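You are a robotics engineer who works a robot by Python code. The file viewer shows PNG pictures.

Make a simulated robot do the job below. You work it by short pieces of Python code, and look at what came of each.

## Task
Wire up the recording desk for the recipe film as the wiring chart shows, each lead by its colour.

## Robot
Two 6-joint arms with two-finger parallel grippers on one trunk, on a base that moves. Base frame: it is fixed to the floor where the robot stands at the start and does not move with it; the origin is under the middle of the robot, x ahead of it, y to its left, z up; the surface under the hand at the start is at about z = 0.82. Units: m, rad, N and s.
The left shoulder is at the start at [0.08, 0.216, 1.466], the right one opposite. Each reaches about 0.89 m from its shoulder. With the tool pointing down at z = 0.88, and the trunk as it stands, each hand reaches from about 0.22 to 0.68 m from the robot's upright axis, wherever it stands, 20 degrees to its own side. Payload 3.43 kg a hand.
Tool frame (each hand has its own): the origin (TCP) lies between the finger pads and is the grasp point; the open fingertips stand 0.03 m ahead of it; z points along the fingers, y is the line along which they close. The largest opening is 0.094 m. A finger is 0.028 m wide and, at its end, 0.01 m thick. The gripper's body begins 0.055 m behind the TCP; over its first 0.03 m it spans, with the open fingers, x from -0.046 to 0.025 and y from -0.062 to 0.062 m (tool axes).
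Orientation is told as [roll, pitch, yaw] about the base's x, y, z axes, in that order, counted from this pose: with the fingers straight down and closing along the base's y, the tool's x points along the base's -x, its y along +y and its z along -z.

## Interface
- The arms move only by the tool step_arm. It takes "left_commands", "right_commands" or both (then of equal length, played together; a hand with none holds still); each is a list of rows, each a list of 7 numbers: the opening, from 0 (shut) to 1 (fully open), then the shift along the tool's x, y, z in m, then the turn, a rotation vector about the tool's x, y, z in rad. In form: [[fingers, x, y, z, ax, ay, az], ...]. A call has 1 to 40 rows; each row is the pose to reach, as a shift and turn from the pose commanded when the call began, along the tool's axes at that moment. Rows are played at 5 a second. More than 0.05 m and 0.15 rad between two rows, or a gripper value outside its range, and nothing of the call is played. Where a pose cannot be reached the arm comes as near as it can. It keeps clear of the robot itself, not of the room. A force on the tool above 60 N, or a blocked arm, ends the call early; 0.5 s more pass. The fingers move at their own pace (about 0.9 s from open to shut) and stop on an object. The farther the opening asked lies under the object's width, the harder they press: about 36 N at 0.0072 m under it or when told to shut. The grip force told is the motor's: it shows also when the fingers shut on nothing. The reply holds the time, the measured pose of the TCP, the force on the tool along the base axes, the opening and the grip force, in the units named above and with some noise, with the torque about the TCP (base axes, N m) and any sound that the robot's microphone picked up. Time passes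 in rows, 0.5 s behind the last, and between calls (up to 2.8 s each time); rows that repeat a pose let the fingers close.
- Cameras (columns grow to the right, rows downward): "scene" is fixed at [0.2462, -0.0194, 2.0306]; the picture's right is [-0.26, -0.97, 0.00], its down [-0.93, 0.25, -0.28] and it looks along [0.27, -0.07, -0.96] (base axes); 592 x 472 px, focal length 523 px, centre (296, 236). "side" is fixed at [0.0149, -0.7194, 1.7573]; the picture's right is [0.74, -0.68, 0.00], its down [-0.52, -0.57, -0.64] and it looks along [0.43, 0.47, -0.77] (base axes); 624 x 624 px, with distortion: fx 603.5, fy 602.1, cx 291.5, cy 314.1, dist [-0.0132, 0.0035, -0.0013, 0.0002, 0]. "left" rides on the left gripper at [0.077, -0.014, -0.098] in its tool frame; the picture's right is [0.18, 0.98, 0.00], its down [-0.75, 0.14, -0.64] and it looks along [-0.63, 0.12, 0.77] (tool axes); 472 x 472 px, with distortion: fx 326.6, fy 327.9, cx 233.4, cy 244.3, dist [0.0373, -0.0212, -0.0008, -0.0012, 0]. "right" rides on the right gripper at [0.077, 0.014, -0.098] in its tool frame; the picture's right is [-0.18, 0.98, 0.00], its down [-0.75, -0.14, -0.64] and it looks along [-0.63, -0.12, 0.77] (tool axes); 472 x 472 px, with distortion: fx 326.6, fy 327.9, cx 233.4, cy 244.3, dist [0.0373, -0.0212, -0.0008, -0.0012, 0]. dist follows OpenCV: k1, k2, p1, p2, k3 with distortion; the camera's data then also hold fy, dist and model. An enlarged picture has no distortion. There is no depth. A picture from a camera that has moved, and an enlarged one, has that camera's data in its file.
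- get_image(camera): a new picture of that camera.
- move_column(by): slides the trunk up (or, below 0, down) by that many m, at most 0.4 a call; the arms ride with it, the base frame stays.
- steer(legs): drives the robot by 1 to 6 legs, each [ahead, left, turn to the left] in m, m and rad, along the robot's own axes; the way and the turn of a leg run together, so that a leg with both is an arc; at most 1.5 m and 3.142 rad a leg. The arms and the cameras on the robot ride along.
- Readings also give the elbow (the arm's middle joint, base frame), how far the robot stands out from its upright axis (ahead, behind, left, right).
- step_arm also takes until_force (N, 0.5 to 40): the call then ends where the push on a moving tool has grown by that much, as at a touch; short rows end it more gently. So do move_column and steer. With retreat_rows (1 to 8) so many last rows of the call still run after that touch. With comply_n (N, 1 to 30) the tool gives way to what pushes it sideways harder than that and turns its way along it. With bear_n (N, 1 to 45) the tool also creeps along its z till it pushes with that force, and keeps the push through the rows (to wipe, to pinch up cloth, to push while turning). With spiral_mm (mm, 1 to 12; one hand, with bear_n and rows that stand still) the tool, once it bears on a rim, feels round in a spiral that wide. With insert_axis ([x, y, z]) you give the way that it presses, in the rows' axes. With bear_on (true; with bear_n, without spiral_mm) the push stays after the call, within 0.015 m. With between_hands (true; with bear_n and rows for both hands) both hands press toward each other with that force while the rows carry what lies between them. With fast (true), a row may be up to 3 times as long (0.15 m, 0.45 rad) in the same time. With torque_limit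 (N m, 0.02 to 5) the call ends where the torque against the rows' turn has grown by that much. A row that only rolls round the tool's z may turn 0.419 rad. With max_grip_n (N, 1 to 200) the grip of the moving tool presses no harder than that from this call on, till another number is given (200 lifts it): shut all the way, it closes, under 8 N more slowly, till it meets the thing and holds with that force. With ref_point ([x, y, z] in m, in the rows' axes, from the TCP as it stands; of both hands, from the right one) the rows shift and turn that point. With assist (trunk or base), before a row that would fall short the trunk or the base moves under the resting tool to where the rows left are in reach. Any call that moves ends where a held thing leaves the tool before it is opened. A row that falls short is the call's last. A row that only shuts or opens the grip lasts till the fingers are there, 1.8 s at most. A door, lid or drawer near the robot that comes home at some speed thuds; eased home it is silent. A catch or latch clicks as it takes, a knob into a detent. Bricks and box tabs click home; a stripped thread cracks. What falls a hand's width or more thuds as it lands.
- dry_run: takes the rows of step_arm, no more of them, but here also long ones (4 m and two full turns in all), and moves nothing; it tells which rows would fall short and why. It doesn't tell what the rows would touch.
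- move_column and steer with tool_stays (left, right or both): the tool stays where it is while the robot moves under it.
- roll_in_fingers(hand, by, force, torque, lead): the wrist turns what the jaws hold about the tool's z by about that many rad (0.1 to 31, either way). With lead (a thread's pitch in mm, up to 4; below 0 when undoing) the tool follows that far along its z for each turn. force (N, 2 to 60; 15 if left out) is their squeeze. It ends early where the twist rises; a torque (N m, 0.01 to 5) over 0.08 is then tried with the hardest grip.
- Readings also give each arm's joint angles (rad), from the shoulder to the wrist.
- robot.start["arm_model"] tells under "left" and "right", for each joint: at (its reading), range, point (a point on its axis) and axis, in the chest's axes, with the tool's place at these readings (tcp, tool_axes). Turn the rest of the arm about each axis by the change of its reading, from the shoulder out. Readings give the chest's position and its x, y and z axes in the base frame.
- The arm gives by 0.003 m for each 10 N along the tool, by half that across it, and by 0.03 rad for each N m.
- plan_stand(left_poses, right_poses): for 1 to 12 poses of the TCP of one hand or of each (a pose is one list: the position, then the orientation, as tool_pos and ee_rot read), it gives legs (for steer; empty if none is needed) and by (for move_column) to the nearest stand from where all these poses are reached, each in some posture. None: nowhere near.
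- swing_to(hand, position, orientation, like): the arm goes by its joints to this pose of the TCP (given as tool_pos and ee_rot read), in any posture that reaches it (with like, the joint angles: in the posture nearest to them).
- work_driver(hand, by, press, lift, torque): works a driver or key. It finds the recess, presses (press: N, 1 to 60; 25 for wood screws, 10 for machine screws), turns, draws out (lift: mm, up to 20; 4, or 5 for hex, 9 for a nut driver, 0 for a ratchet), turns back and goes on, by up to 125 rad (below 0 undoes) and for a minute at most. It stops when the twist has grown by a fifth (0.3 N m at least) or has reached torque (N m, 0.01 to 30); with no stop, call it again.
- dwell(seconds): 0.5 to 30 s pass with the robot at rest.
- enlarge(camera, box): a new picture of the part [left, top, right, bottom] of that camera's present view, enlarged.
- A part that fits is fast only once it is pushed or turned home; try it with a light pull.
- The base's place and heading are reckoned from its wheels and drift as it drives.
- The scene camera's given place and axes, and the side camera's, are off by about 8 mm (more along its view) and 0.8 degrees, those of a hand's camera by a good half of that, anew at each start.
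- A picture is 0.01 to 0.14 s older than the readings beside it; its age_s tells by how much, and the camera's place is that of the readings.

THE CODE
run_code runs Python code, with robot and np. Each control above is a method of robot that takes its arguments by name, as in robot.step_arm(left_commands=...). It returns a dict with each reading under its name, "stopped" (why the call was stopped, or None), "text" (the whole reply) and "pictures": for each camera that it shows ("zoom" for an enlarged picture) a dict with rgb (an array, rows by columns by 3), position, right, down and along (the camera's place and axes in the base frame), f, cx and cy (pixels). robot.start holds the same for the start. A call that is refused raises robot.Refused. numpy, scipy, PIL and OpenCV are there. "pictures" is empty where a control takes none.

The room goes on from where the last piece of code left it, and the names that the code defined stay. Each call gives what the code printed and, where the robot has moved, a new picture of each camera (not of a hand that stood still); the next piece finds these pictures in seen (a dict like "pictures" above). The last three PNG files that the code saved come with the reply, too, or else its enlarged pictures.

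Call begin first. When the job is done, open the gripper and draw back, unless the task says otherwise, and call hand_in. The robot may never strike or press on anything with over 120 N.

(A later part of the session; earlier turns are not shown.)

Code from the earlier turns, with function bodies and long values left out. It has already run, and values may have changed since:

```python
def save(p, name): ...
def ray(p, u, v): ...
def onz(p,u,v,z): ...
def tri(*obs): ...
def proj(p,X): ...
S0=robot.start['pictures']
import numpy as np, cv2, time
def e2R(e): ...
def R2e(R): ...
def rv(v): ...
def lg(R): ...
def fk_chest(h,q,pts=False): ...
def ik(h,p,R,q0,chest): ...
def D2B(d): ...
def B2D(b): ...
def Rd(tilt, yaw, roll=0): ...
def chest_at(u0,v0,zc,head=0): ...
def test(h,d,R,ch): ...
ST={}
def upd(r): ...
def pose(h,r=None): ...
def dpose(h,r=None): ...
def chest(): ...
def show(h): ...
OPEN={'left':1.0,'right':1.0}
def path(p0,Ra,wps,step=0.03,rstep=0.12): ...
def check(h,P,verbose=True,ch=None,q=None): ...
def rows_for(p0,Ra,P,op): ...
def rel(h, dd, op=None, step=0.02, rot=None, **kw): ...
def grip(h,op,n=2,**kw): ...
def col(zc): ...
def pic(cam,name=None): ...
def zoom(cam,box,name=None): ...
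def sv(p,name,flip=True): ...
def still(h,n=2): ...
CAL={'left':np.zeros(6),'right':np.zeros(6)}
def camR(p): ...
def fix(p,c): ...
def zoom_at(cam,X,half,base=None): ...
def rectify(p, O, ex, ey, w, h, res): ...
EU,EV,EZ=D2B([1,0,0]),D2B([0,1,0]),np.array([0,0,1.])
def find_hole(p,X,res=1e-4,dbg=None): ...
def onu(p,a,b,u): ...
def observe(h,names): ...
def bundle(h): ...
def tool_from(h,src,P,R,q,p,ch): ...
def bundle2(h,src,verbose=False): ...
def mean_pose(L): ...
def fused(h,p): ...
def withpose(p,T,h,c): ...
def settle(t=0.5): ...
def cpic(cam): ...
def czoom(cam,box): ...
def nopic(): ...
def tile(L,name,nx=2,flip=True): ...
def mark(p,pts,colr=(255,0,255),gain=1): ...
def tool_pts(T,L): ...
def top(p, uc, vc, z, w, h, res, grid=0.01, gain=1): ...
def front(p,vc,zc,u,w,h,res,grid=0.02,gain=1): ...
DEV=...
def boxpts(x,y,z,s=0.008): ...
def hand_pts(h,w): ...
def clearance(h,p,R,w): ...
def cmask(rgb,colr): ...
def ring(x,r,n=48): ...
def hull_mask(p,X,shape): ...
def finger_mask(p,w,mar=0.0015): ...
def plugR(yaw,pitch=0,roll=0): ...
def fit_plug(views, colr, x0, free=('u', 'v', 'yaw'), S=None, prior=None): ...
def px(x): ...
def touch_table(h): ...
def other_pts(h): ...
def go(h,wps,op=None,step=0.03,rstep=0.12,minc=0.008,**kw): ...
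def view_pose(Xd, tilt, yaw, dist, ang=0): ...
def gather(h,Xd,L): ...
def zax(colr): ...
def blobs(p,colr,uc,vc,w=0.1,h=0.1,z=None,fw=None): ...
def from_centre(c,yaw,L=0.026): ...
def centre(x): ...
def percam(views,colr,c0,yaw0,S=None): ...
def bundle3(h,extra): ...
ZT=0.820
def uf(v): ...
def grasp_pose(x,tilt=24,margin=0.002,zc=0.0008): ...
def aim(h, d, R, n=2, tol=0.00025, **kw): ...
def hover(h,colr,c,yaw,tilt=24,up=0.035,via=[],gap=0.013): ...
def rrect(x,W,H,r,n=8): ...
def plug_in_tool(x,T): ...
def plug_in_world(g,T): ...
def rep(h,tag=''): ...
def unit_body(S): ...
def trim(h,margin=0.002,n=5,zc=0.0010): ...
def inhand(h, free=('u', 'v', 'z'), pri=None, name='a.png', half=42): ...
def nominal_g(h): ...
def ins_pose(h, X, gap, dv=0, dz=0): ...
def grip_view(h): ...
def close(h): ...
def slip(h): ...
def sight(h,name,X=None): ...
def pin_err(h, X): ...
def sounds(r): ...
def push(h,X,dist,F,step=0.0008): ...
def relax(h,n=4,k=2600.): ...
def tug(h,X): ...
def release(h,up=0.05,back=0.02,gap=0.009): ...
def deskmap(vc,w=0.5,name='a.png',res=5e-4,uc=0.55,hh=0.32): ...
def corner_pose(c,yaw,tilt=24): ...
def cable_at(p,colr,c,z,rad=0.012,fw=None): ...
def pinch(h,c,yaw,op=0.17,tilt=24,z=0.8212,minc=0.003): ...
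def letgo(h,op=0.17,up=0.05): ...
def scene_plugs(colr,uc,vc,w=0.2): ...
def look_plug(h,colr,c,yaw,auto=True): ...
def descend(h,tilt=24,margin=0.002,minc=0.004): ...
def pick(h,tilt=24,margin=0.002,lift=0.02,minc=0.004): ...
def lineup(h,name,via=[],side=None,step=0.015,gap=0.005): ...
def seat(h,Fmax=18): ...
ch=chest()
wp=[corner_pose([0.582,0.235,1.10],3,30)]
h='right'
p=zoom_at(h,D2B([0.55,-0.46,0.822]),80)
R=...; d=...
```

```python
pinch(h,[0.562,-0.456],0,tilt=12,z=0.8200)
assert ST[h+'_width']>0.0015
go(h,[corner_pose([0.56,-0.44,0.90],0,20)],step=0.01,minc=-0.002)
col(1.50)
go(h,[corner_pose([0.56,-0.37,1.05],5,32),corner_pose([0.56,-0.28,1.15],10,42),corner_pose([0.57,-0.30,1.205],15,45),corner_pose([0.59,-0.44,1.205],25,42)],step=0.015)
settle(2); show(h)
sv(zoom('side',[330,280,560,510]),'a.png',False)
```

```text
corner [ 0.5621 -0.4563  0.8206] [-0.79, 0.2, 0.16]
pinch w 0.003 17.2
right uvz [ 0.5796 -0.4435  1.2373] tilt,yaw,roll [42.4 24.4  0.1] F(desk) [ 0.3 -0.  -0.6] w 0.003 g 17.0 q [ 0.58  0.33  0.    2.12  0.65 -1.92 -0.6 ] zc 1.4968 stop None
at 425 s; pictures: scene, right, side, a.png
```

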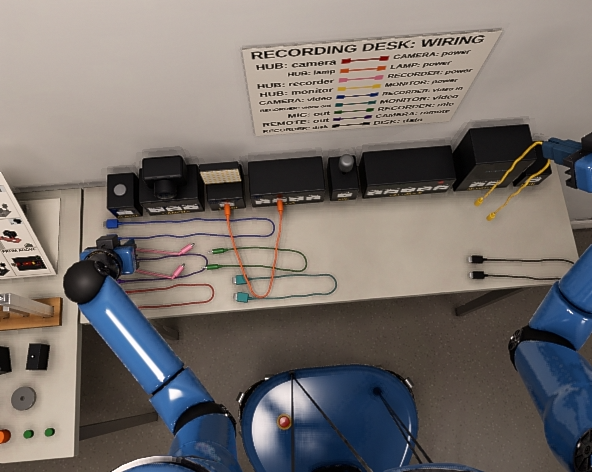

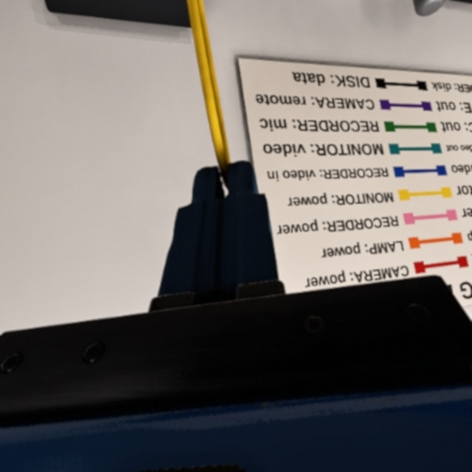

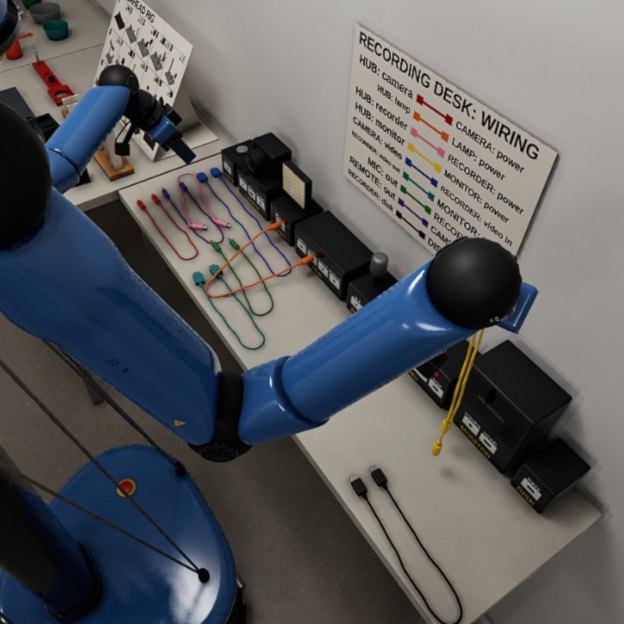

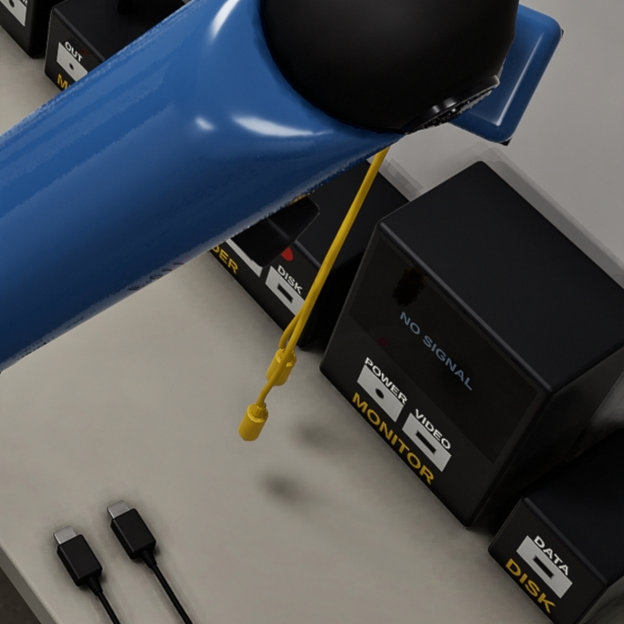

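```python
def lay(h,c,dirv,Rr,yaw,t0,t1,zend=0.826):
    wp=[]; dirv=np.array(dirv)/np.linalg.norm(dirv)
    for a in np.radians([4,12,20,28,36,45,55,65,75,83,90]):
        q=np.array(c)+dirv*Rr*np.sin(a); wp.append(corner_pose([q[0],q[1],max(zend,0.821+Rr*np.cos(a))],yaw,t0+(t1-t0)*a/(np.pi/2)))
    go(h,wp,step=0.008,minc=0.003)
lay(h,[0.595,-0.455],[-0.43,0.9],0.358,25,42,20)
settle(); letgo(h,0.2,0.05)
go(h,[([0.45,-0.05,0.98],Rd(30,0))])
im,pm=deskmap(-0.42,0.46)
```

```text
at 452 s; pictures: scene, right, side, a.png
```

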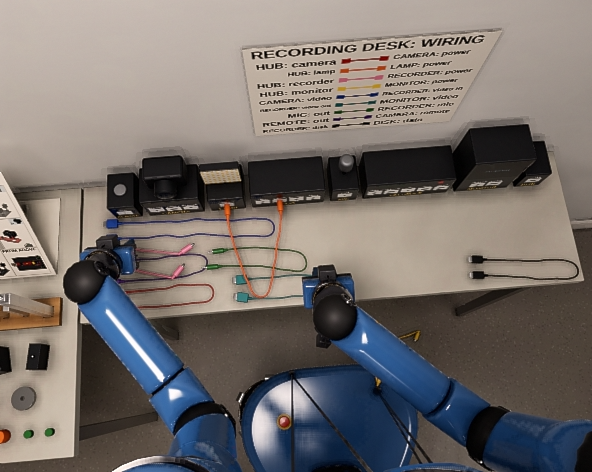

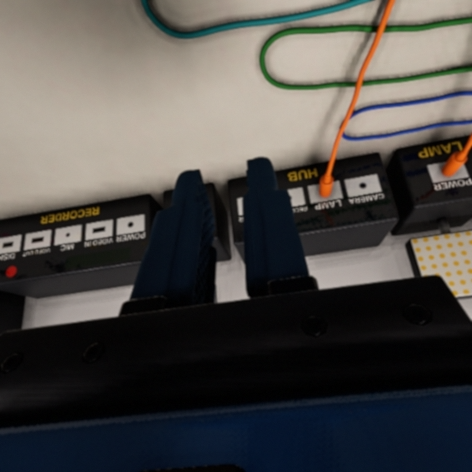

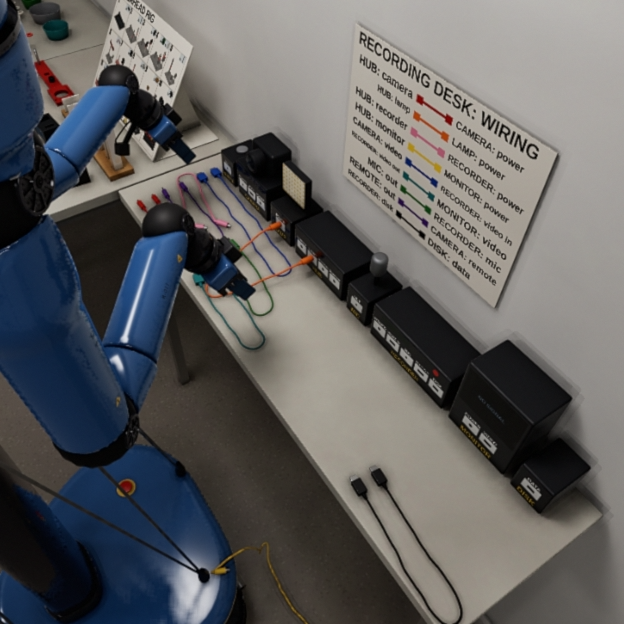

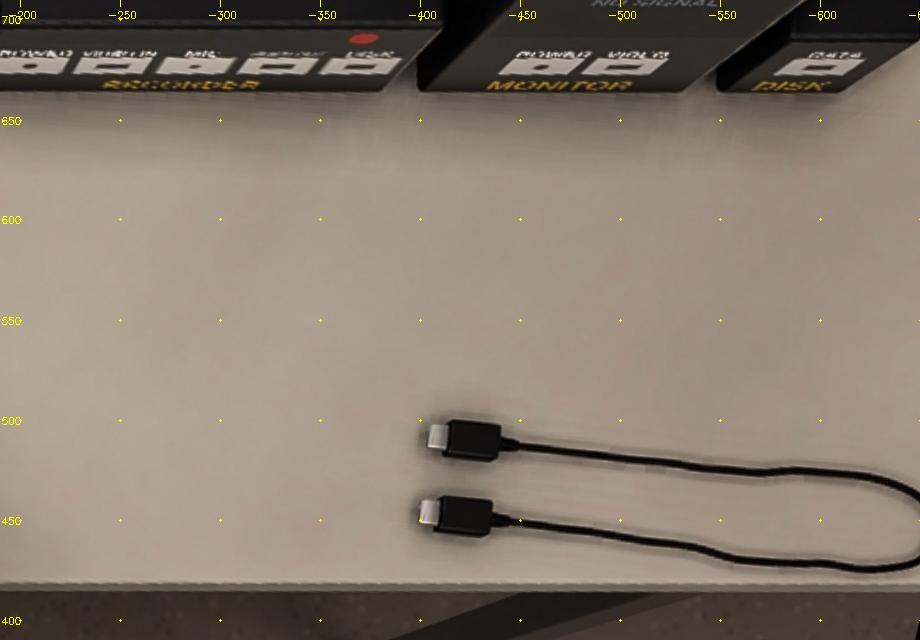

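```python
go(h,[([0.52,-0.35,0.98],Rd(30,0)),([0.52,-0.62,0.98],Rd(30,0))])
Y1=zoom('scene',[330,300,480,420]); Y2=zoom('side',[180,484,320,624])
sv(Y1,'a.png',False); sv(Y2,'b.png',False)
print(ST['stands out'],ST['trunk travel left (down, up)'])
```

```text
[0.518, 0.383, 0.491, 0.599] [-0.83, 0.01]
at 458 s; pictures: scene, right, side, a.png, b.png
```

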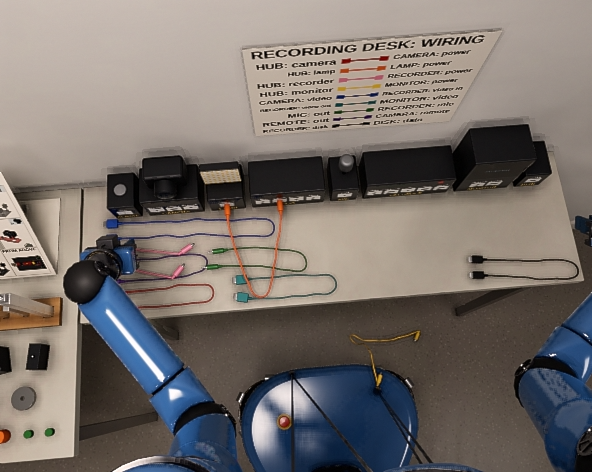

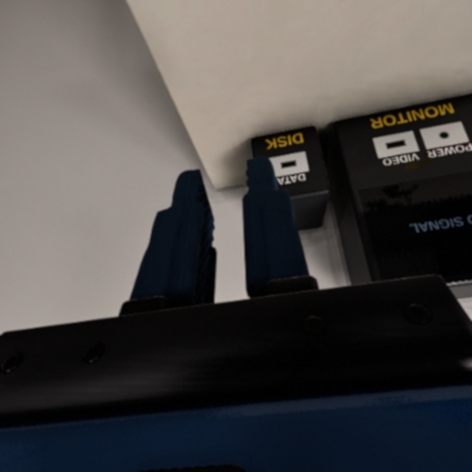

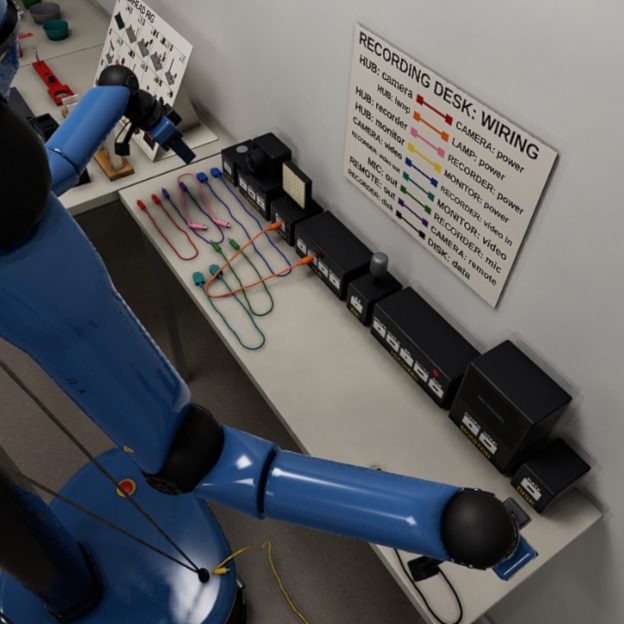

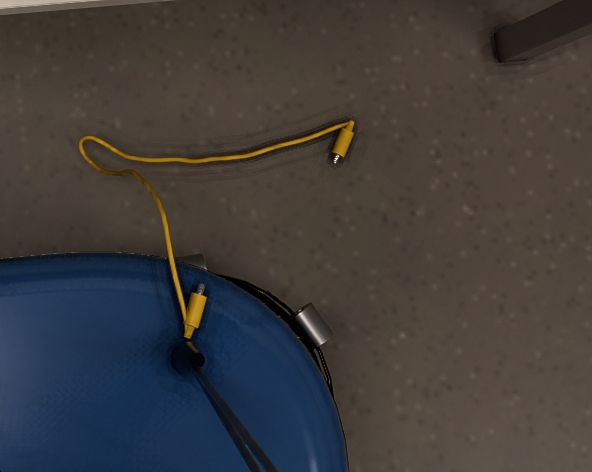

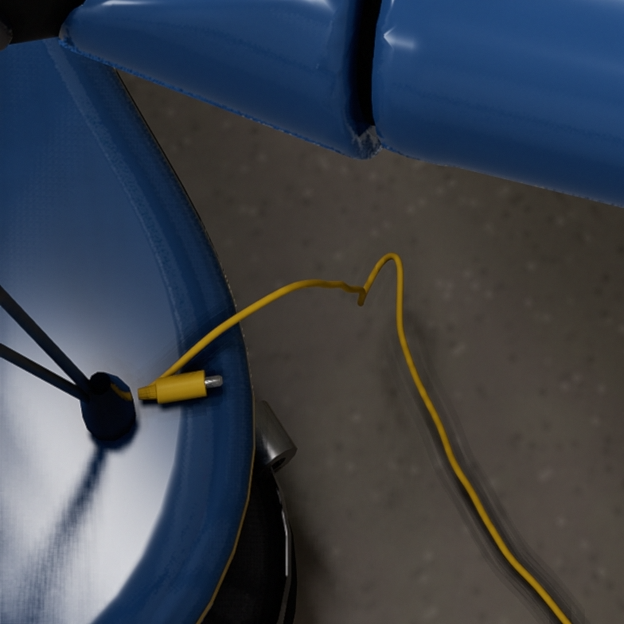

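```python
Y1c=fix(Y1,CAL['scene'])
for k,(a,b) in {'plug':((197,308),(182,387)),'tail':((188,337),(140,394)),'tip':((202,285),(222,382)),'post':((198,358),(100,383)),'U':((88,138),(392,257))}.items():
    x,e=tri((Y1c,*a),(Y2,*b)); print(k,B2D(x),e)
print('floor plug',B2D(onz(Y1c,343,143,0.007)),'mid',B2D(onz(Y1c,230,157,0.002)))
# epipolar match of cable points
c2=np.array([(160,378),(190,353),(220,329),(250,310),(280,292),(310,283),(340,286),(362,292)],float)
dense=np.vstack([np.linspace(a,b,15) for a,b in zip(c2[:-1],c2[1:])])
for a in [(182,305),(175,275),(169,245),(163,212),(152,190),(135,173)]:
    best=min((tri((Y1c,*a),(Y2,*b))[1][0],i) for i,b in enumerate(dense)); x,e=tri((Y1c,*a),(Y2,*dense[best[1]])); print(a,dense[best[1]].round(),B2D(x),e)
print('base front edge',B2D(onz(Y1c,100,253,0.27)),'chest',B2D(chest()[0]))
print('table leg foot',B2D(onz(Y1c,500,48,0)),B2D(onz(S0['side'],184,380,0)))
```

```text
plug [ 0.237  -0.2462  0.2744] [0.0023, 0.0023]
tail [ 0.2157 -0.2363  0.272 ] [0.0014, 0.0014]
tip [ 0.2558 -0.2537  0.2688] [0.0014, 0.0014]
post [ 0.199  -0.2351  0.3188] [0.002, 0.002]
U [ 0.3959 -0.1928  0.0945] [0.0034, 0.0034]
floor plug [ 0.3803 -0.4493  0.007 ] mid [ 0.3769 -0.3392  0.002 ]
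(182, 305) [184. 358.] [ 0.2425 -0.2341  0.2768] [0.0002, 0.0002]
(175, 275) [222. 328.] [ 0.2672 -0.2314  0.2775] [0.0003, 0.0003]
(169, 245) [261. 304.] [ 0.2917 -0.2301  0.2729] [0.0002, 0.0002]
(163, 212) [306. 284.] [ 0.3192 -0.2304  0.26  ] [0.0001, 0.0001]
(152, 190) [340. 286.] [ 0.3401 -0.229   0.22  ] [0.0001, 0.0001]
(135, 173) [362. 292.] [ 0.3575 -0.2229  0.1675] [0.0016, 0.0016]
base front edge [ 0.2901 -0.1725  0.27  ] chest [ 0.0514 -0.0772  1.4974]
table leg foot [ 0.459 -0.619  0.   ] [0.4521 0.4717 0.    ]
at 458 s; pictures: none, as the robot has not moved
```

```python
def plane(p,a,b):
    o,r1=ray(p,*a); _,r2=ray(p,*b); n=np.cross(r1,r2); return n/np.linalg.norm(n),o
sd=S0['side']
for sc_ in [((195,365),(256,471)),((200,362),(274,471))]:
    for s_ in [((200,570),(0,363)),((198,574),(0,463))]:
        n1,o1=plane(Y1c,*sc_); n2,o2=plane(sd,*s_); d=np.cross(n1,n2); d=d/d[2]; print(B2D(d))
def arm_pts(h,q,ch):
    a,b,P,AX=fk_chest(h,q,True); W=lambda x: B2D(ch[0]+ch[1]@x)
    return W(P[1]),W(P[3]),W(P[5]),W(a)
def at(zc): c=chest(); return (np.array([c[0][0],c[0][1],zc]),c[1])
q=ST['right_joint angles']
for zc,d,t in [(1.5,[0.40,-0.45,0.95],10),(1.5,[0.31,-0.36,0.90],0),(1.5,[0.31,-0.33,0.72],0),(1.08,[0.31,-0.33,0.30],0),(1.06,[0.325,-0.23,0.34],-15),(1.06,[0.325,-0.23,0.275],-15),(1.04,[0.325,-0.23,0.275],-25)]:
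    q,e,m=ik('right',D2B(d),Rd(t,0),q,at(zc)); print(zc,d,q.round(2),round(e,4),round(m,2),arm_pts('right',q,at(zc))[1:3])
q=ST['left_joint angles']
for zc,d,t in [(1.5,[0.58,0.25,1.25],55),(1.5,[0.60,0.2,1.42],80),(1.5,[0.60,0.2,1.5],90),(1.06,[0.60,0.2,1.06],90)]:
    q,e,m=ik('left',D2B(d),Rd(t,0),q,at(zc)); print(zc,d,q.round(2),round(e,4),round(m,2),arm_pts('left',q,at(zc))[1:3])
```

```text
[-0.1463  0.0739  1.    ]
[-0.2411  0.0313  1.    ]
[-0.1431  0.062   1.    ]
[-0.231  0.014  1.   ]
1.5 [0.4, -0.45, 0.95] [ 0.6  -0.21  0.    1.94  0.1  -1.59 -0.59] 0.0 0.42 (array([ 0.1   , -0.2709,  1.1379]), array([ 0.3645, -0.45  ,  1.1519]))
1.5 [0.31, -0.36, 0.9] [ 0.37 -0.45  0.    1.97  0.   -1.52 -0.36] 0.0 0.49 (array([ 0.0152, -0.2483,  1.1579]), array([ 0.3101, -0.36  ,  1.105 ]))
1.5 [0.31, -0.33, 0.72] [ 0.21 -0.25  0.    1.2   0.   -0.95 -0.21] 0.0002 0.9 (array([ 0.0783, -0.2813,  1.14  ]), array([ 0.31  , -0.33  ,  0.9252]))
1.08 [0.31, -0.33, 0.3] [ 0.21 -0.25  0.    1.2   0.   -0.95 -0.21] 0.0002 0.9 (array([ 0.0783, -0.2813,  0.72  ]), array([ 0.31  , -0.33  ,  0.5052]))
1.06 [0.325, -0.23, 0.34] [-0.24 -0.17  0.    1.33  0.06 -1.42  0.23] 0.0001 0.59 (array([ 0.109 , -0.2984,  0.6967]), array([ 0.3781, -0.23  ,  0.538 ]))
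1.06 [0.325, -0.23, 0.275] [-0.24 -0.03  0.    0.94  0.07 -1.17  0.21] 0.0 0.84 (array([ 0.1568, -0.2863,  0.6968]), array([ 0.3781, -0.23  ,  0.473 ]))
1.04 [0.325, -0.23, 0.275] [-0.22  0.05  0.    0.89  0.09 -1.36  0.18] 0.0001 0.65 (array([ 0.1843, -0.2809,  0.6798]), array([ 0.4116, -0.23  ,  0.4609]))
1.5 [0.58, 0.25, 1.25] [ 0.37  0.11  0.    2.36  0.31 -1.54 -0.23] 0.0 0.21 (array([0.1998, 0.1662, 1.1436]), array([0.4121, 0.25  , 1.3676]))
1.5 [0.6, 0.2, 1.42] [ 0.22  0.3   0.    2.53  0.22 -1.44 -0.07] 0.0 0.04 (array([0.2687, 0.1704, 1.1647]), array([0.3981, 0.2   , 1.4556]))
1.5 [0.6, 0.2, 1.5] [ 0.22  0.45  0.    2.55  0.23 -1.44 -0.03] 0.0 0.01 (array([0.317 , 0.1819, 1.1904]), array([0.395 , 0.2   , 1.5001]))
1.06 [0.6, 0.2, 1.06] [ 0.22  0.45  0.    2.55  0.23 -1.44 -0.03] 0.0 0.01 (array([0.317 , 0.1819, 0.7504]), array([0.395 , 0.2   , 1.0601]))
at 458 s; pictures: none, as the robot has not moved
```

```python
lib = r'''
def sbox(Y,lo,hi):
    d=np.maximum(np.array(lo)-Y,Y-np.array(hi))
    return float(np.where((d>0).any(1),np.linalg.norm(np.maximum(d,0),axis=1),d.max(1)).min())
def clearance(h,p,R,w):
    out=[]
    for g,X in hand_pts(h,w).items():
        Y=B2D(p+X@R.T)
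        out.append((round(sbox(Y,(0.413,-0.675,0.70),(0.9,0.51,ZT)),4),g,'table'))
        out.append((round(sbox(Y,(-0.5,0.495,0.70),(0.9,2,ZT)),4),g,'table2'))
        if Y[:,2].min()<0.7:
            out.append((round(float(Y[:,2].min()),4),g,'floor')); out.append((round(sbox(Y,(-0.3,-0.36,-1),(0.292,0.2,0.272)),4),g,'base'))
        for k,(v0,v1,zt,du) in DEV.items():
            d=np.stack([uf(Y[:,1])+du-Y[:,0],np.maximum(v0-Y[:,1],Y[:,1]-v1),Y[:,2]-zt],1)
            dd=np.where((d>0).any(1),np.linalg.norm(np.maximum(d,0),axis=1),d.max(1))
            out.append((round(float(dd.min()),4),g,k))
    return sorted(out)
def arm_pts(h,q,ch):
    a,b,P,AX=fk_chest(h,q,True); W=lambda x: B2D(ch[0]+ch[1]@x)
    return W(P[1]),W(P[3]),W(P[5]),W(a)
def at(zc): c=chest(); return (np.array([c[0][0],c[0][1],zc]),c[1])
def ride(by):
    r=upd(robot.move_column(by=float(by),until_force=8)); print('ride',r['stopped'],ST['chest position'][2]); assert not r['stopped']
'''
open('lib23.py','w').write(lib); exec(lib)
go('left',[([0.42,0.30,0.97],Rd(15,0)),([0.31,0.24,0.92],Rd(0,0)),([0.30,0.22,0.78],Rd(0,0))],minc=0.04,op=0.9)
go('right',[([0.42,-0.50,0.97],Rd(15,0)),([0.31,-0.38,0.92],Rd(0,0)),([0.31,-0.33,0.75],Rd(0,0))],minc=0.04,op=0.5)
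show('left');show('right')
ride(-0.25); show('left');show('right'); print(ST['stands out'],B2D(ST['right_elbow']),B2D(ST['left_elbow']))
```

```text
left uvz [0.3674 0.2708 0.9481] tilt,yaw,roll [ 7.6  0.1 -0.3] F(desk) [-0.2 -0.4  0.3] w 0.0844 g 0.0 q [ 0.56 -0.3   0.    2.02  0.08 -1.61 -0.56] zc 1.4974 stop None
right uvz [ 0.3664 -0.4376  0.9434] tilt,yaw,roll [ 7.5 -0.3 -0.2] F(desk) [-1.2  0.8 -0.1] w 0.0471 g 0.1 q [ 0.61 -0.28  0.    2.    0.07 -1.6  -0.6 ] zc 1.4974 stop None
ride None 1.2489
left uvz [0.3679 0.2707 0.6966] tilt,yaw,roll [ 7.6  0.1 -0.2] F(desk) [ 0.7  0.1 -0.3] w 0.0844 g 0.0 q [ 0.56 -0.3   0.    2.01  0.08 -1.6  -0.56] zc 1.2489 stop None
right uvz [ 0.3664 -0.4382  0.694 ] tilt,yaw,roll [ 7.4 -0.2 -0.1] F(desk) [-0.1 -0.3  0.7] w 0.0471 g 0.1 q [ 0.61 -0.28  0.    1.99  0.07 -1.6  -0.6 ] zc 1.2489 stop None
[0.356, 0.383, 0.405, 0.415] [ 0.0804 -0.2568  0.8908] [0.0713 0.1022 0.8903]
at 478 s; pictures: scene, right, left, side
```

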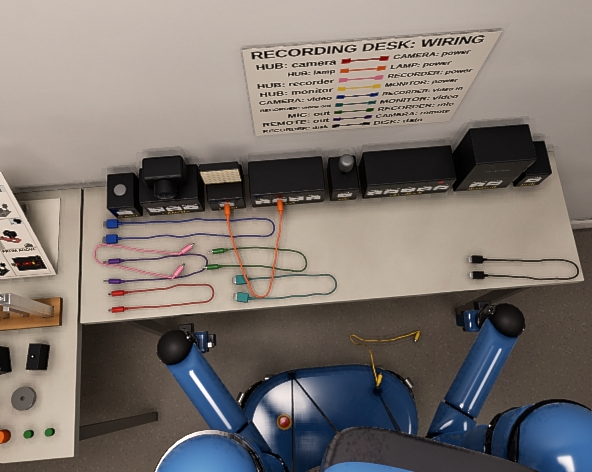

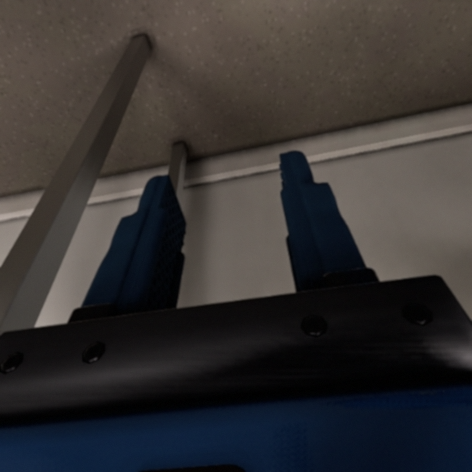

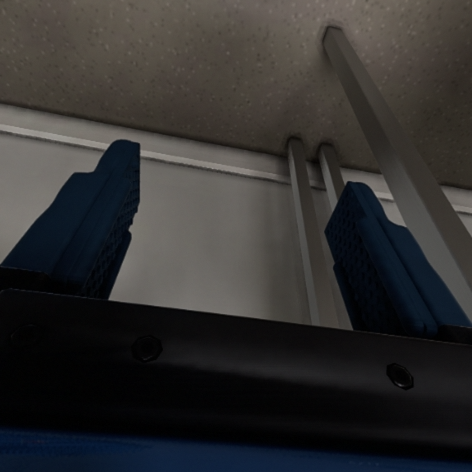

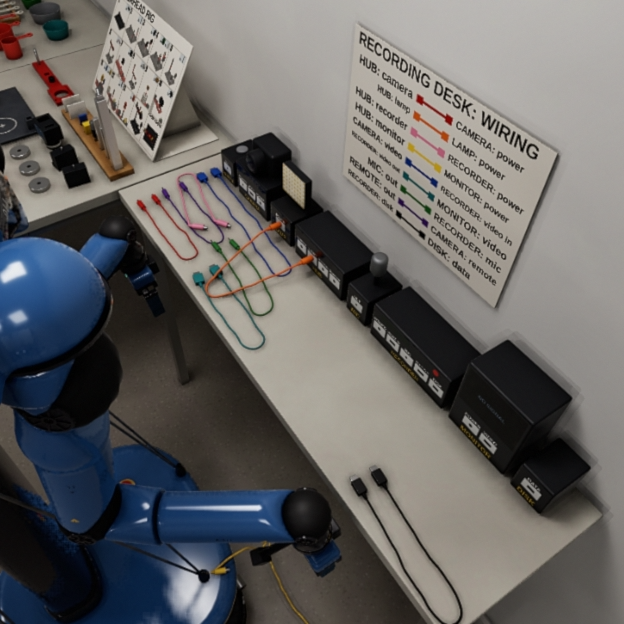

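```python
lib = r'''
_go=go
def go(h,wps,*a,**kw):
    r=_go(h,wps,*a,**kw)
    if not r['stopped']:
        p,R=pose(h); e=np.linalg.norm(p-D2B(wps[-1][0])); w=np.linalg.norm(lg(R.T@wps[-1][1]))
        if e>0.009 or w>0.04:
            print('\n'.join(r['text'].split('\n')[-3:])); raise RuntimeError('fell short %.3f %.3f'%(e,w))
    return r
def dry(h,wps,op=None):
    p0,Ra=pose(h); P=path(p0,Ra,[(D2B(d),R) for d,R in wps],0.04,0.14)
    r=robot.dry_run(**{h+'_commands':rows_for(p0,Ra,P[:40],OPEN[h])}); print(len(P),r['text'])
'''
open('lib24.py','w').write(lib); exec(lib)
dry('right',[([0.34,-0.40,0.58],Rd(5,0)),([0.33,-0.32,0.47],Rd(-10,0)),([0.325,-0.23,0.47],Rd(-20,0))])
dry('left',[([0.33,0.27,0.55],Rd(5,0))])
```

```text
11 right hand would fall short: row 1, 2, 3, 4, 5, 6, 7 (row 1: the arm would meet the robot's body; short by 0.03 m and 0.017 rad; another posture of the arm reaches the last pose; with assist the robot looks for a place from which the rows are in reach)
4 left hand would fall short: row 1, 2, 3, 4 (row 1: the arm would meet the robot's body; short by 0.036 m and 0.017 rad; the last pose is in reach with the trunk moved by 0.05 m; with assist the robot looks for a place from which the rows are in reach)
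at 478 s; pictures: scene, side
```

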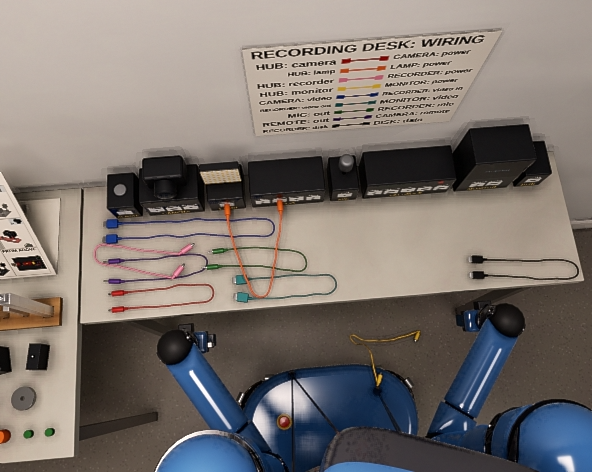

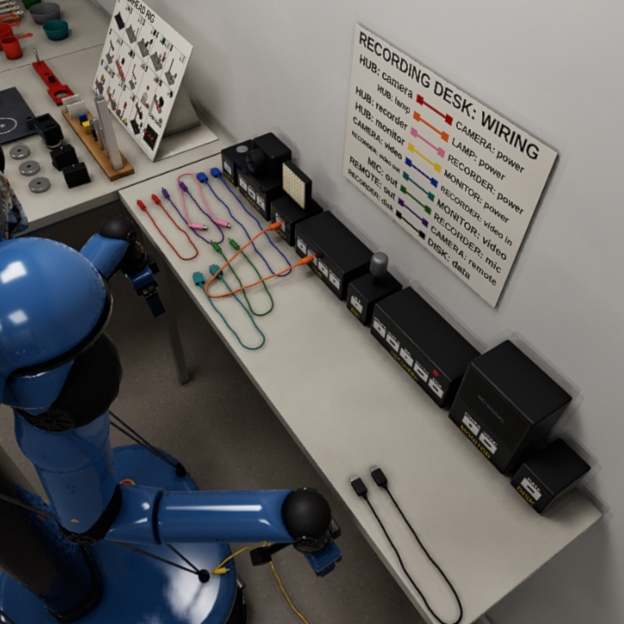

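```python
dry('right',[([0.3664,-0.4382,0.66],Rd(7.4,0))])
dry('right',[([0.36,-0.50,0.68],Rd(7,0)),([0.35,-0.50,0.48],Rd(5,0)),([0.35,-0.40,0.44],Rd(-10,0)),([0.325,-0.23,0.45],Rd(-20,0))])
dry('left',[([0.36,0.33,0.68],Rd(7,0)),([0.34,0.32,0.50],Rd(5,0))])
nopic()
```

```text
1 right hand would fall short: row 1 (row 1: the arm would meet the robot's body; short by 0.028 m and 0.0 rad; another posture of the arm reaches the last pose; with assist the robot looks for a place from which the rows are in reach)
16 every row is in reach
7 every row is in reach
at 478 s; pictures: scene, side, a.png
```

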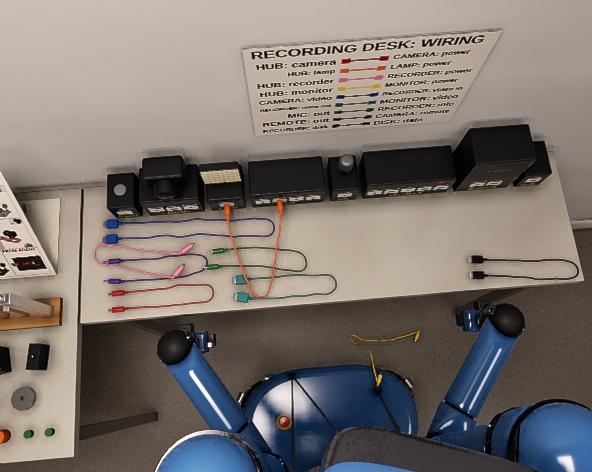

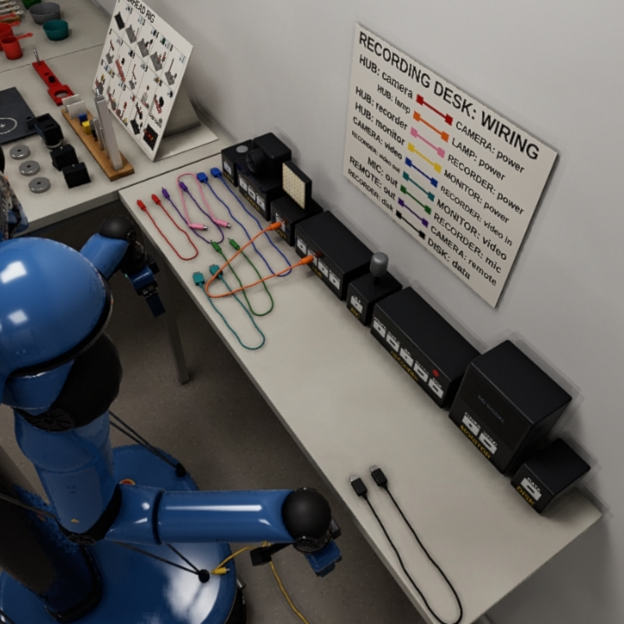

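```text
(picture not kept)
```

```python
def sgo(h,wps,**kw):
    r=go(h,wps,until_force=6,step=0.012,**kw); assert not r['stopped']; show(h); print('   elbow',B2D(ST[h+'_elbow']))
sgo('right',[([0.335,-0.53,0.69],Rd(5,0)),([0.33,-0.51,0.48],Rd(3,0))],minc=0.02)
sgo('left',[([0.335,0.365,0.69],Rd(5,0)),([0.33,0.35,0.50],Rd(3,0))],minc=0.02)
dry('right',[([0.35,-0.40,0.44],Rd(-10,0)),([0.325,-0.23,0.44],Rd(-20,0))])
```

```text
right uvz [ 0.3302 -0.5103  0.4788] tilt,yaw,roll [ 2.9 -0.1  0.2] F(desk) [ 0.8 -0.4  0.4] w 0.0471 g 0.1 q [ 0.86  0.01  0.    0.99  0.05 -0.97 -0.88] zc 1.2489 stop None
   elbow [ 0.1565 -0.3253  0.8866]
stands out: [0.355, 0.383, 0.406, 0.491]
chest position: [0.0376, -0.086, 1.2489]
chest axes: [[0.9858, -0.168, -0.0001], [0.168, 0.9858, 0.0001], [0.0001, -0.0001, 1.0]]
Traceback (most recent call last):
  File "code59", line 5, in <module>
    sgo('left',[([0.335,0.365,0.69],Rd(5,0)),([0.33,0.35,0.50],Rd(3,0))],minc=0.02)
    ~~~^^^^^^^^^^^^^^^^^^^^^^^^^^^^^^^^^^^^^^^^^^^^^^^^^^^^^^^^^^^^^^^^^^^^^^^^^^^^
  File "code59", line 3, in sgo
    r=go(h,wps,until_force=6,step=0.012,**kw); assert not r['stopped']; show(h); print('   elbow',B2D(ST[h+'_elbow']))
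RuntimeError: fell short 0.215 0.081
at 491 s; pictures: scene, right, side
```

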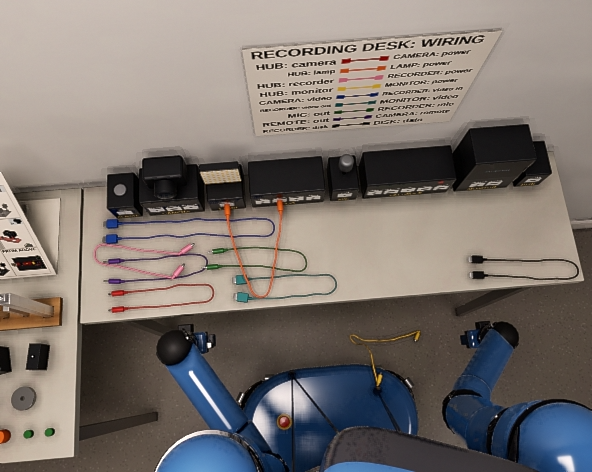

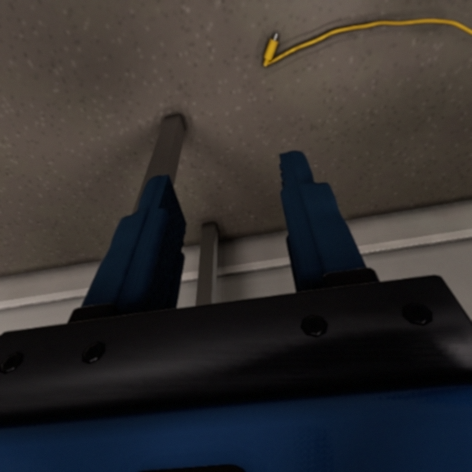

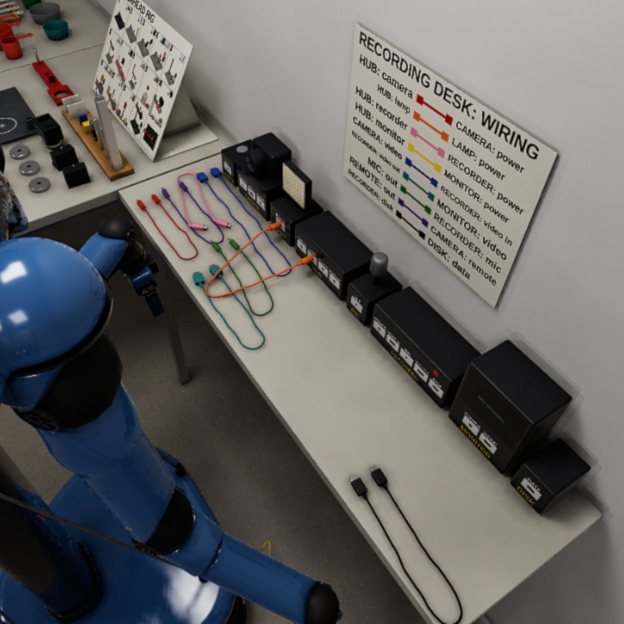

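```python
go('left',[([0.366,0.34,0.70],Rd(7,0))],minc=0.005,step=0.04); show('left')
sgo('left',[([0.335,0.37,0.69],Rd(5,0)),([0.33,0.35,0.49],Rd(3,0))],minc=0.005)
dry('right',[([0.35,-0.40,0.44],Rd(-10,0)),([0.325,-0.23,0.44],Rd(-20,0))])
```

```text
left uvz [0.3642 0.3406 0.6986] tilt,yaw,roll [ 7.3 -0.1 -0.1] F(desk) [ 0.6 -0.3 -0.9] w 0.0844 g 0.0 q [ 0.77 -0.18  0.    1.92  0.09 -1.65 -0.76] zc 1.2489 stop None
left uvz [0.33   0.3477 0.4916] tilt,yaw,roll [ 2.6 -0.1  0.1] F(desk) [-0.8  0.8  0.9] w 0.0844 g 0.0 q [ 0.83 -0.04  0.    1.09  0.04 -1.02 -0.86] zc 1.2489 stop None
   elbow [0.147  0.1602 0.8876]
8 every row is in reach
at 502 s; pictures: scene, left, side
```

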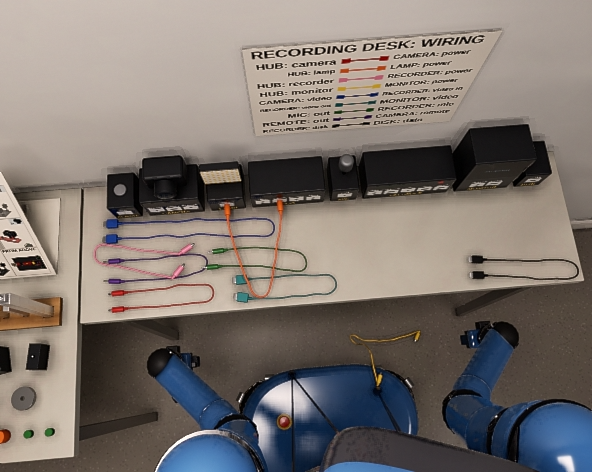

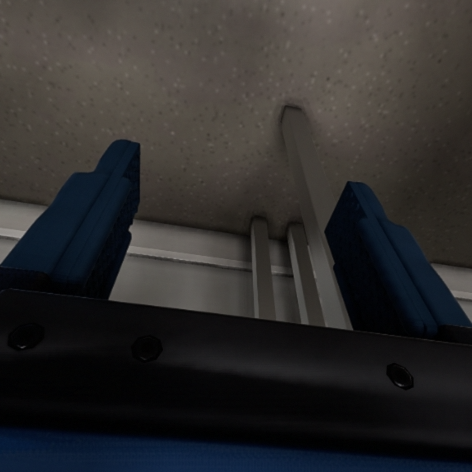

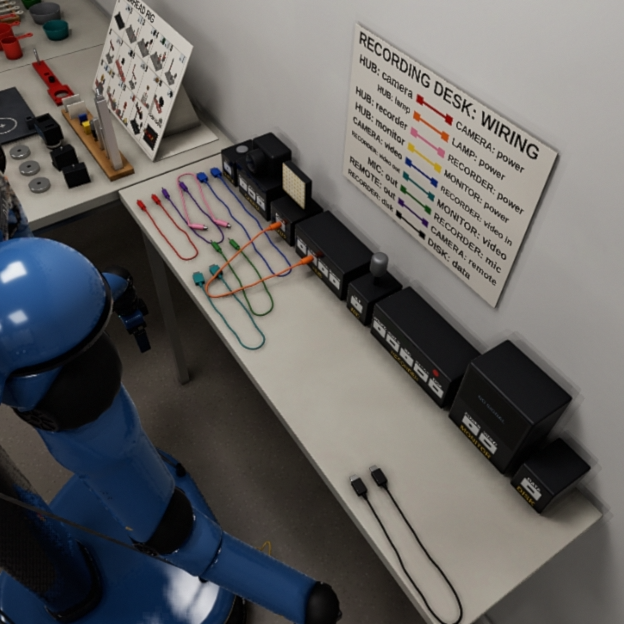

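```python
h='right'
ride(-0.10)
W=[([0.35,-0.40,0.375],Rd(-10,0)),([0.34,-0.27,0.36],Rd(-20,0))]
dry(h,W); sgo(h,W,minc=0.03); settle(); A=cpic(h)
sgo(h,[([0.345,-0.20,0.36],Rd(-20,0))],minc=0.03); settle(); B=cpic(h)
P_=[D2B(x) for x in [(0.2672,-0.2314,0.2775),(0.2917,-0.2301,0.2729),(0.3192,-0.2304,0.26),(0.3401,-0.229,0.22)]]
tile([mark(A,P_,gain=1.5),mark(B,P_,gain=1.5)],'a.png')
```

```text
ride None 1.1508
7 every row is in reach
right uvz [ 0.3388 -0.2708  0.3596] tilt,yaw,roll [-19.9   0.2  -0.1] F(desk) [-0.   0.7 -0.3] w 0.0471 g 0.0 q [-0.08  0.08  0.    0.76  0.03 -1.19  0.06] zc 1.1508 stop None
   elbow [ 0.1973 -0.2869  0.7915]
right uvz [ 0.3458 -0.2005  0.3594] tilt,yaw,roll [-19.9   0.2  -0.1] F(desk) [ 0.5  0.5 -1.2] w 0.0471 g 0.1 q [-0.31  0.15  0.    0.66  0.11 -1.15  0.25] zc 1.1508 stop None
   elbow [ 0.2176 -0.2632  0.7964]
at 524 s; pictures: scene, right, left, side, a.png
```

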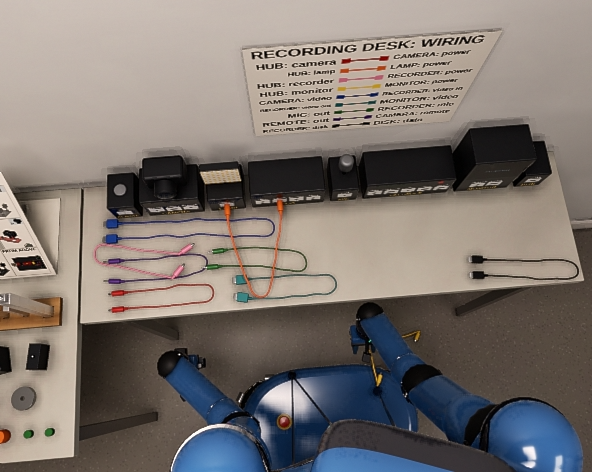

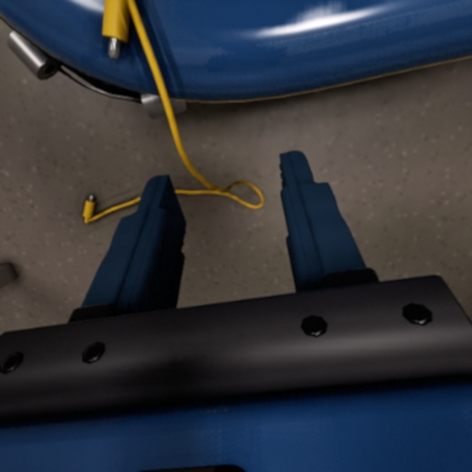

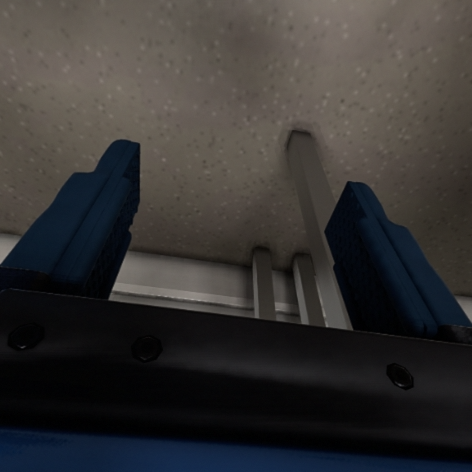

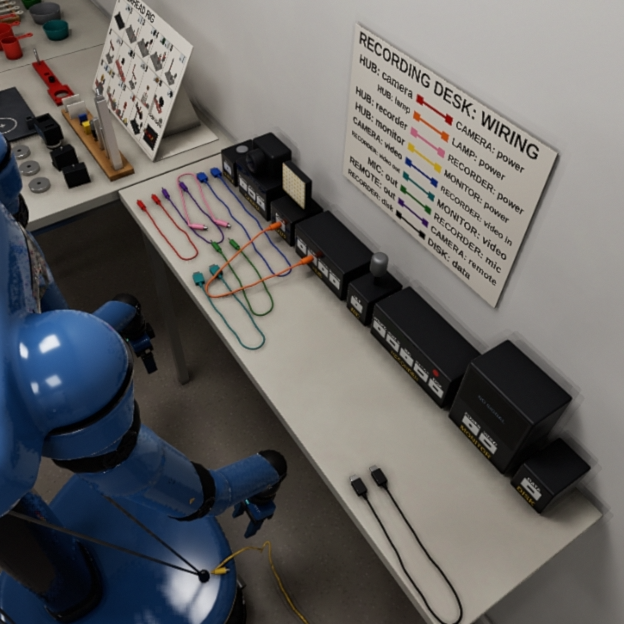

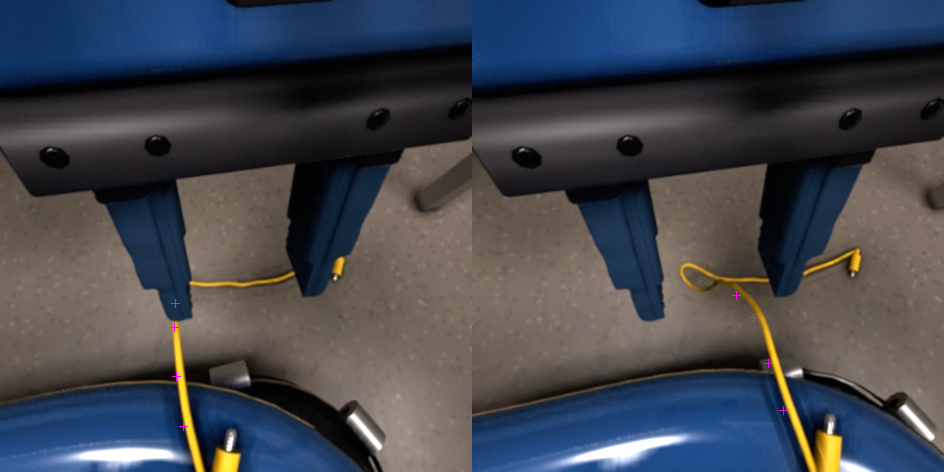

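```python
def centreline(p,colr,rows):
    m=cmask(p['rgb'],colr); out=[]
    for j in rows:
        ii=np.nonzero(m[j])[0]
        if len(ii)==0: continue
        segs=np.split(ii,np.nonzero(np.diff(ii)>1)[0]+1); segs=[s for s in segs if len(s)<13]
        if segs: out.append((segs[-1].mean(),j))
    return np.array(out)
a_=centreline(A,'yellow',range(40,146)); b_=centreline(B,'yellow',range(40,182))
for pt in a_[::13]:
    best=min((tri((A,*pt),(B,*b))[1][0],i) for i,b in enumerate(b_)); x,e=tri((A,*pt),(B,*b_[best[1]])); print(pt,B2D(x),e)
for pt in b_[100::8]:
    o,r=ray(B,*pt); print(pt,B2D(o+r*(-0.2335-o@EV)/(r@EV)))
```

```text
[281.  40.] [ 0.2649 -0.2353  0.2821] [0.0001, 0.0001]
[284.  53.] [ 0.271  -0.2345  0.2814] [0.0001, 0.0001]
[286.5  66. ] [ 0.2778 -0.2339  0.2805] [0.0008, 0.0008]
[288.5  79. ] [ 0.2831 -0.2335  0.2808] [0.0003, 0.0003]
[290.5  94. ] [ 0.2907 -0.2331  0.2789] [0.0001, 0.0001]
[293. 118.] [ 0.3033 -0.2329  0.2759] [0.0, 0.0]
[294.5 131. ] [ 0.3104 -0.2327  0.2748] [0.0001, 0.0001]
[295.5 144. ] [ 0.3184 -0.2325  0.2702] [0.0001, 0.0001]
[177. 140.] [ 0.3091 -0.2335  0.2729]
[180. 148.] [ 0.3141 -0.2335  0.2699]
[183. 156.] [ 0.3193 -0.2335  0.2668]
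[188. 164.] [ 0.3255 -0.2335  0.2575]
[194. 172.] [ 0.3328 -0.2335  0.2439]
[202.5 180. ] [ 0.3429 -0.2335  0.2181]
at 524 s; pictures: none, as the robot has not moved
```

```python
sgo(h,[([0.36,-0.232,0.385],Rd(-28,0))],minc=0.03,op=0.35)
ride(-0.075)
W=[([0.336,-0.232,0.272],Rd(-30,0))]
dry(h,W); sgo(h,W,minc=0.006); settle()
sv(czoom(h,[150,90,310,250]),'a.png'); sv(zoom('side',[190,490,320,620]),'b.png',False)
```

```text
right uvz [ 0.3599 -0.2322  0.3866] tilt,yaw,roll [-28.1  -0.4   0.2] F(desk) [0.4 0.2 0.5] w 0.0333 g 0.1 q [-0.18  0.22  0.    0.63  0.09 -1.34  0.14] zc 1.1508 stop None
   elbow [ 0.2455 -0.2709  0.8041]
ride None 1.0743
2 right hand would fall short: row 1, 2 (row 1: the arm would meet the robot's body; short by 0.006 m and 0.0 rad; no clear posture reaches the last pose from here; it does with the base 0.0 m ahead and 0.1 to the left and the trunk moved by -0.15; with assist the robot looks for a place from which the rows are in reach)
check right err 0.0167 margin 0.26 jump 0.20 [-0.19  0.26  0.    0.43  0.1  -1.21  0.14]
Traceback (most recent call last):
  File "code63", line 5, in <module>
    dry(h,W); sgo(h,W,minc=0.006); settle()
              ~~~^^^^^^^^^^^^^^^^
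  File "code59", line 3, in sgo
    r=go(h,wps,until_force=6,step=0.012,**kw); assert not r['stopped']; show(h); print('   elbow',B2D(ST[h+'_elbow']))
RuntimeError: path not reachable
at 531 s; pictures: scene, right, left, side
```

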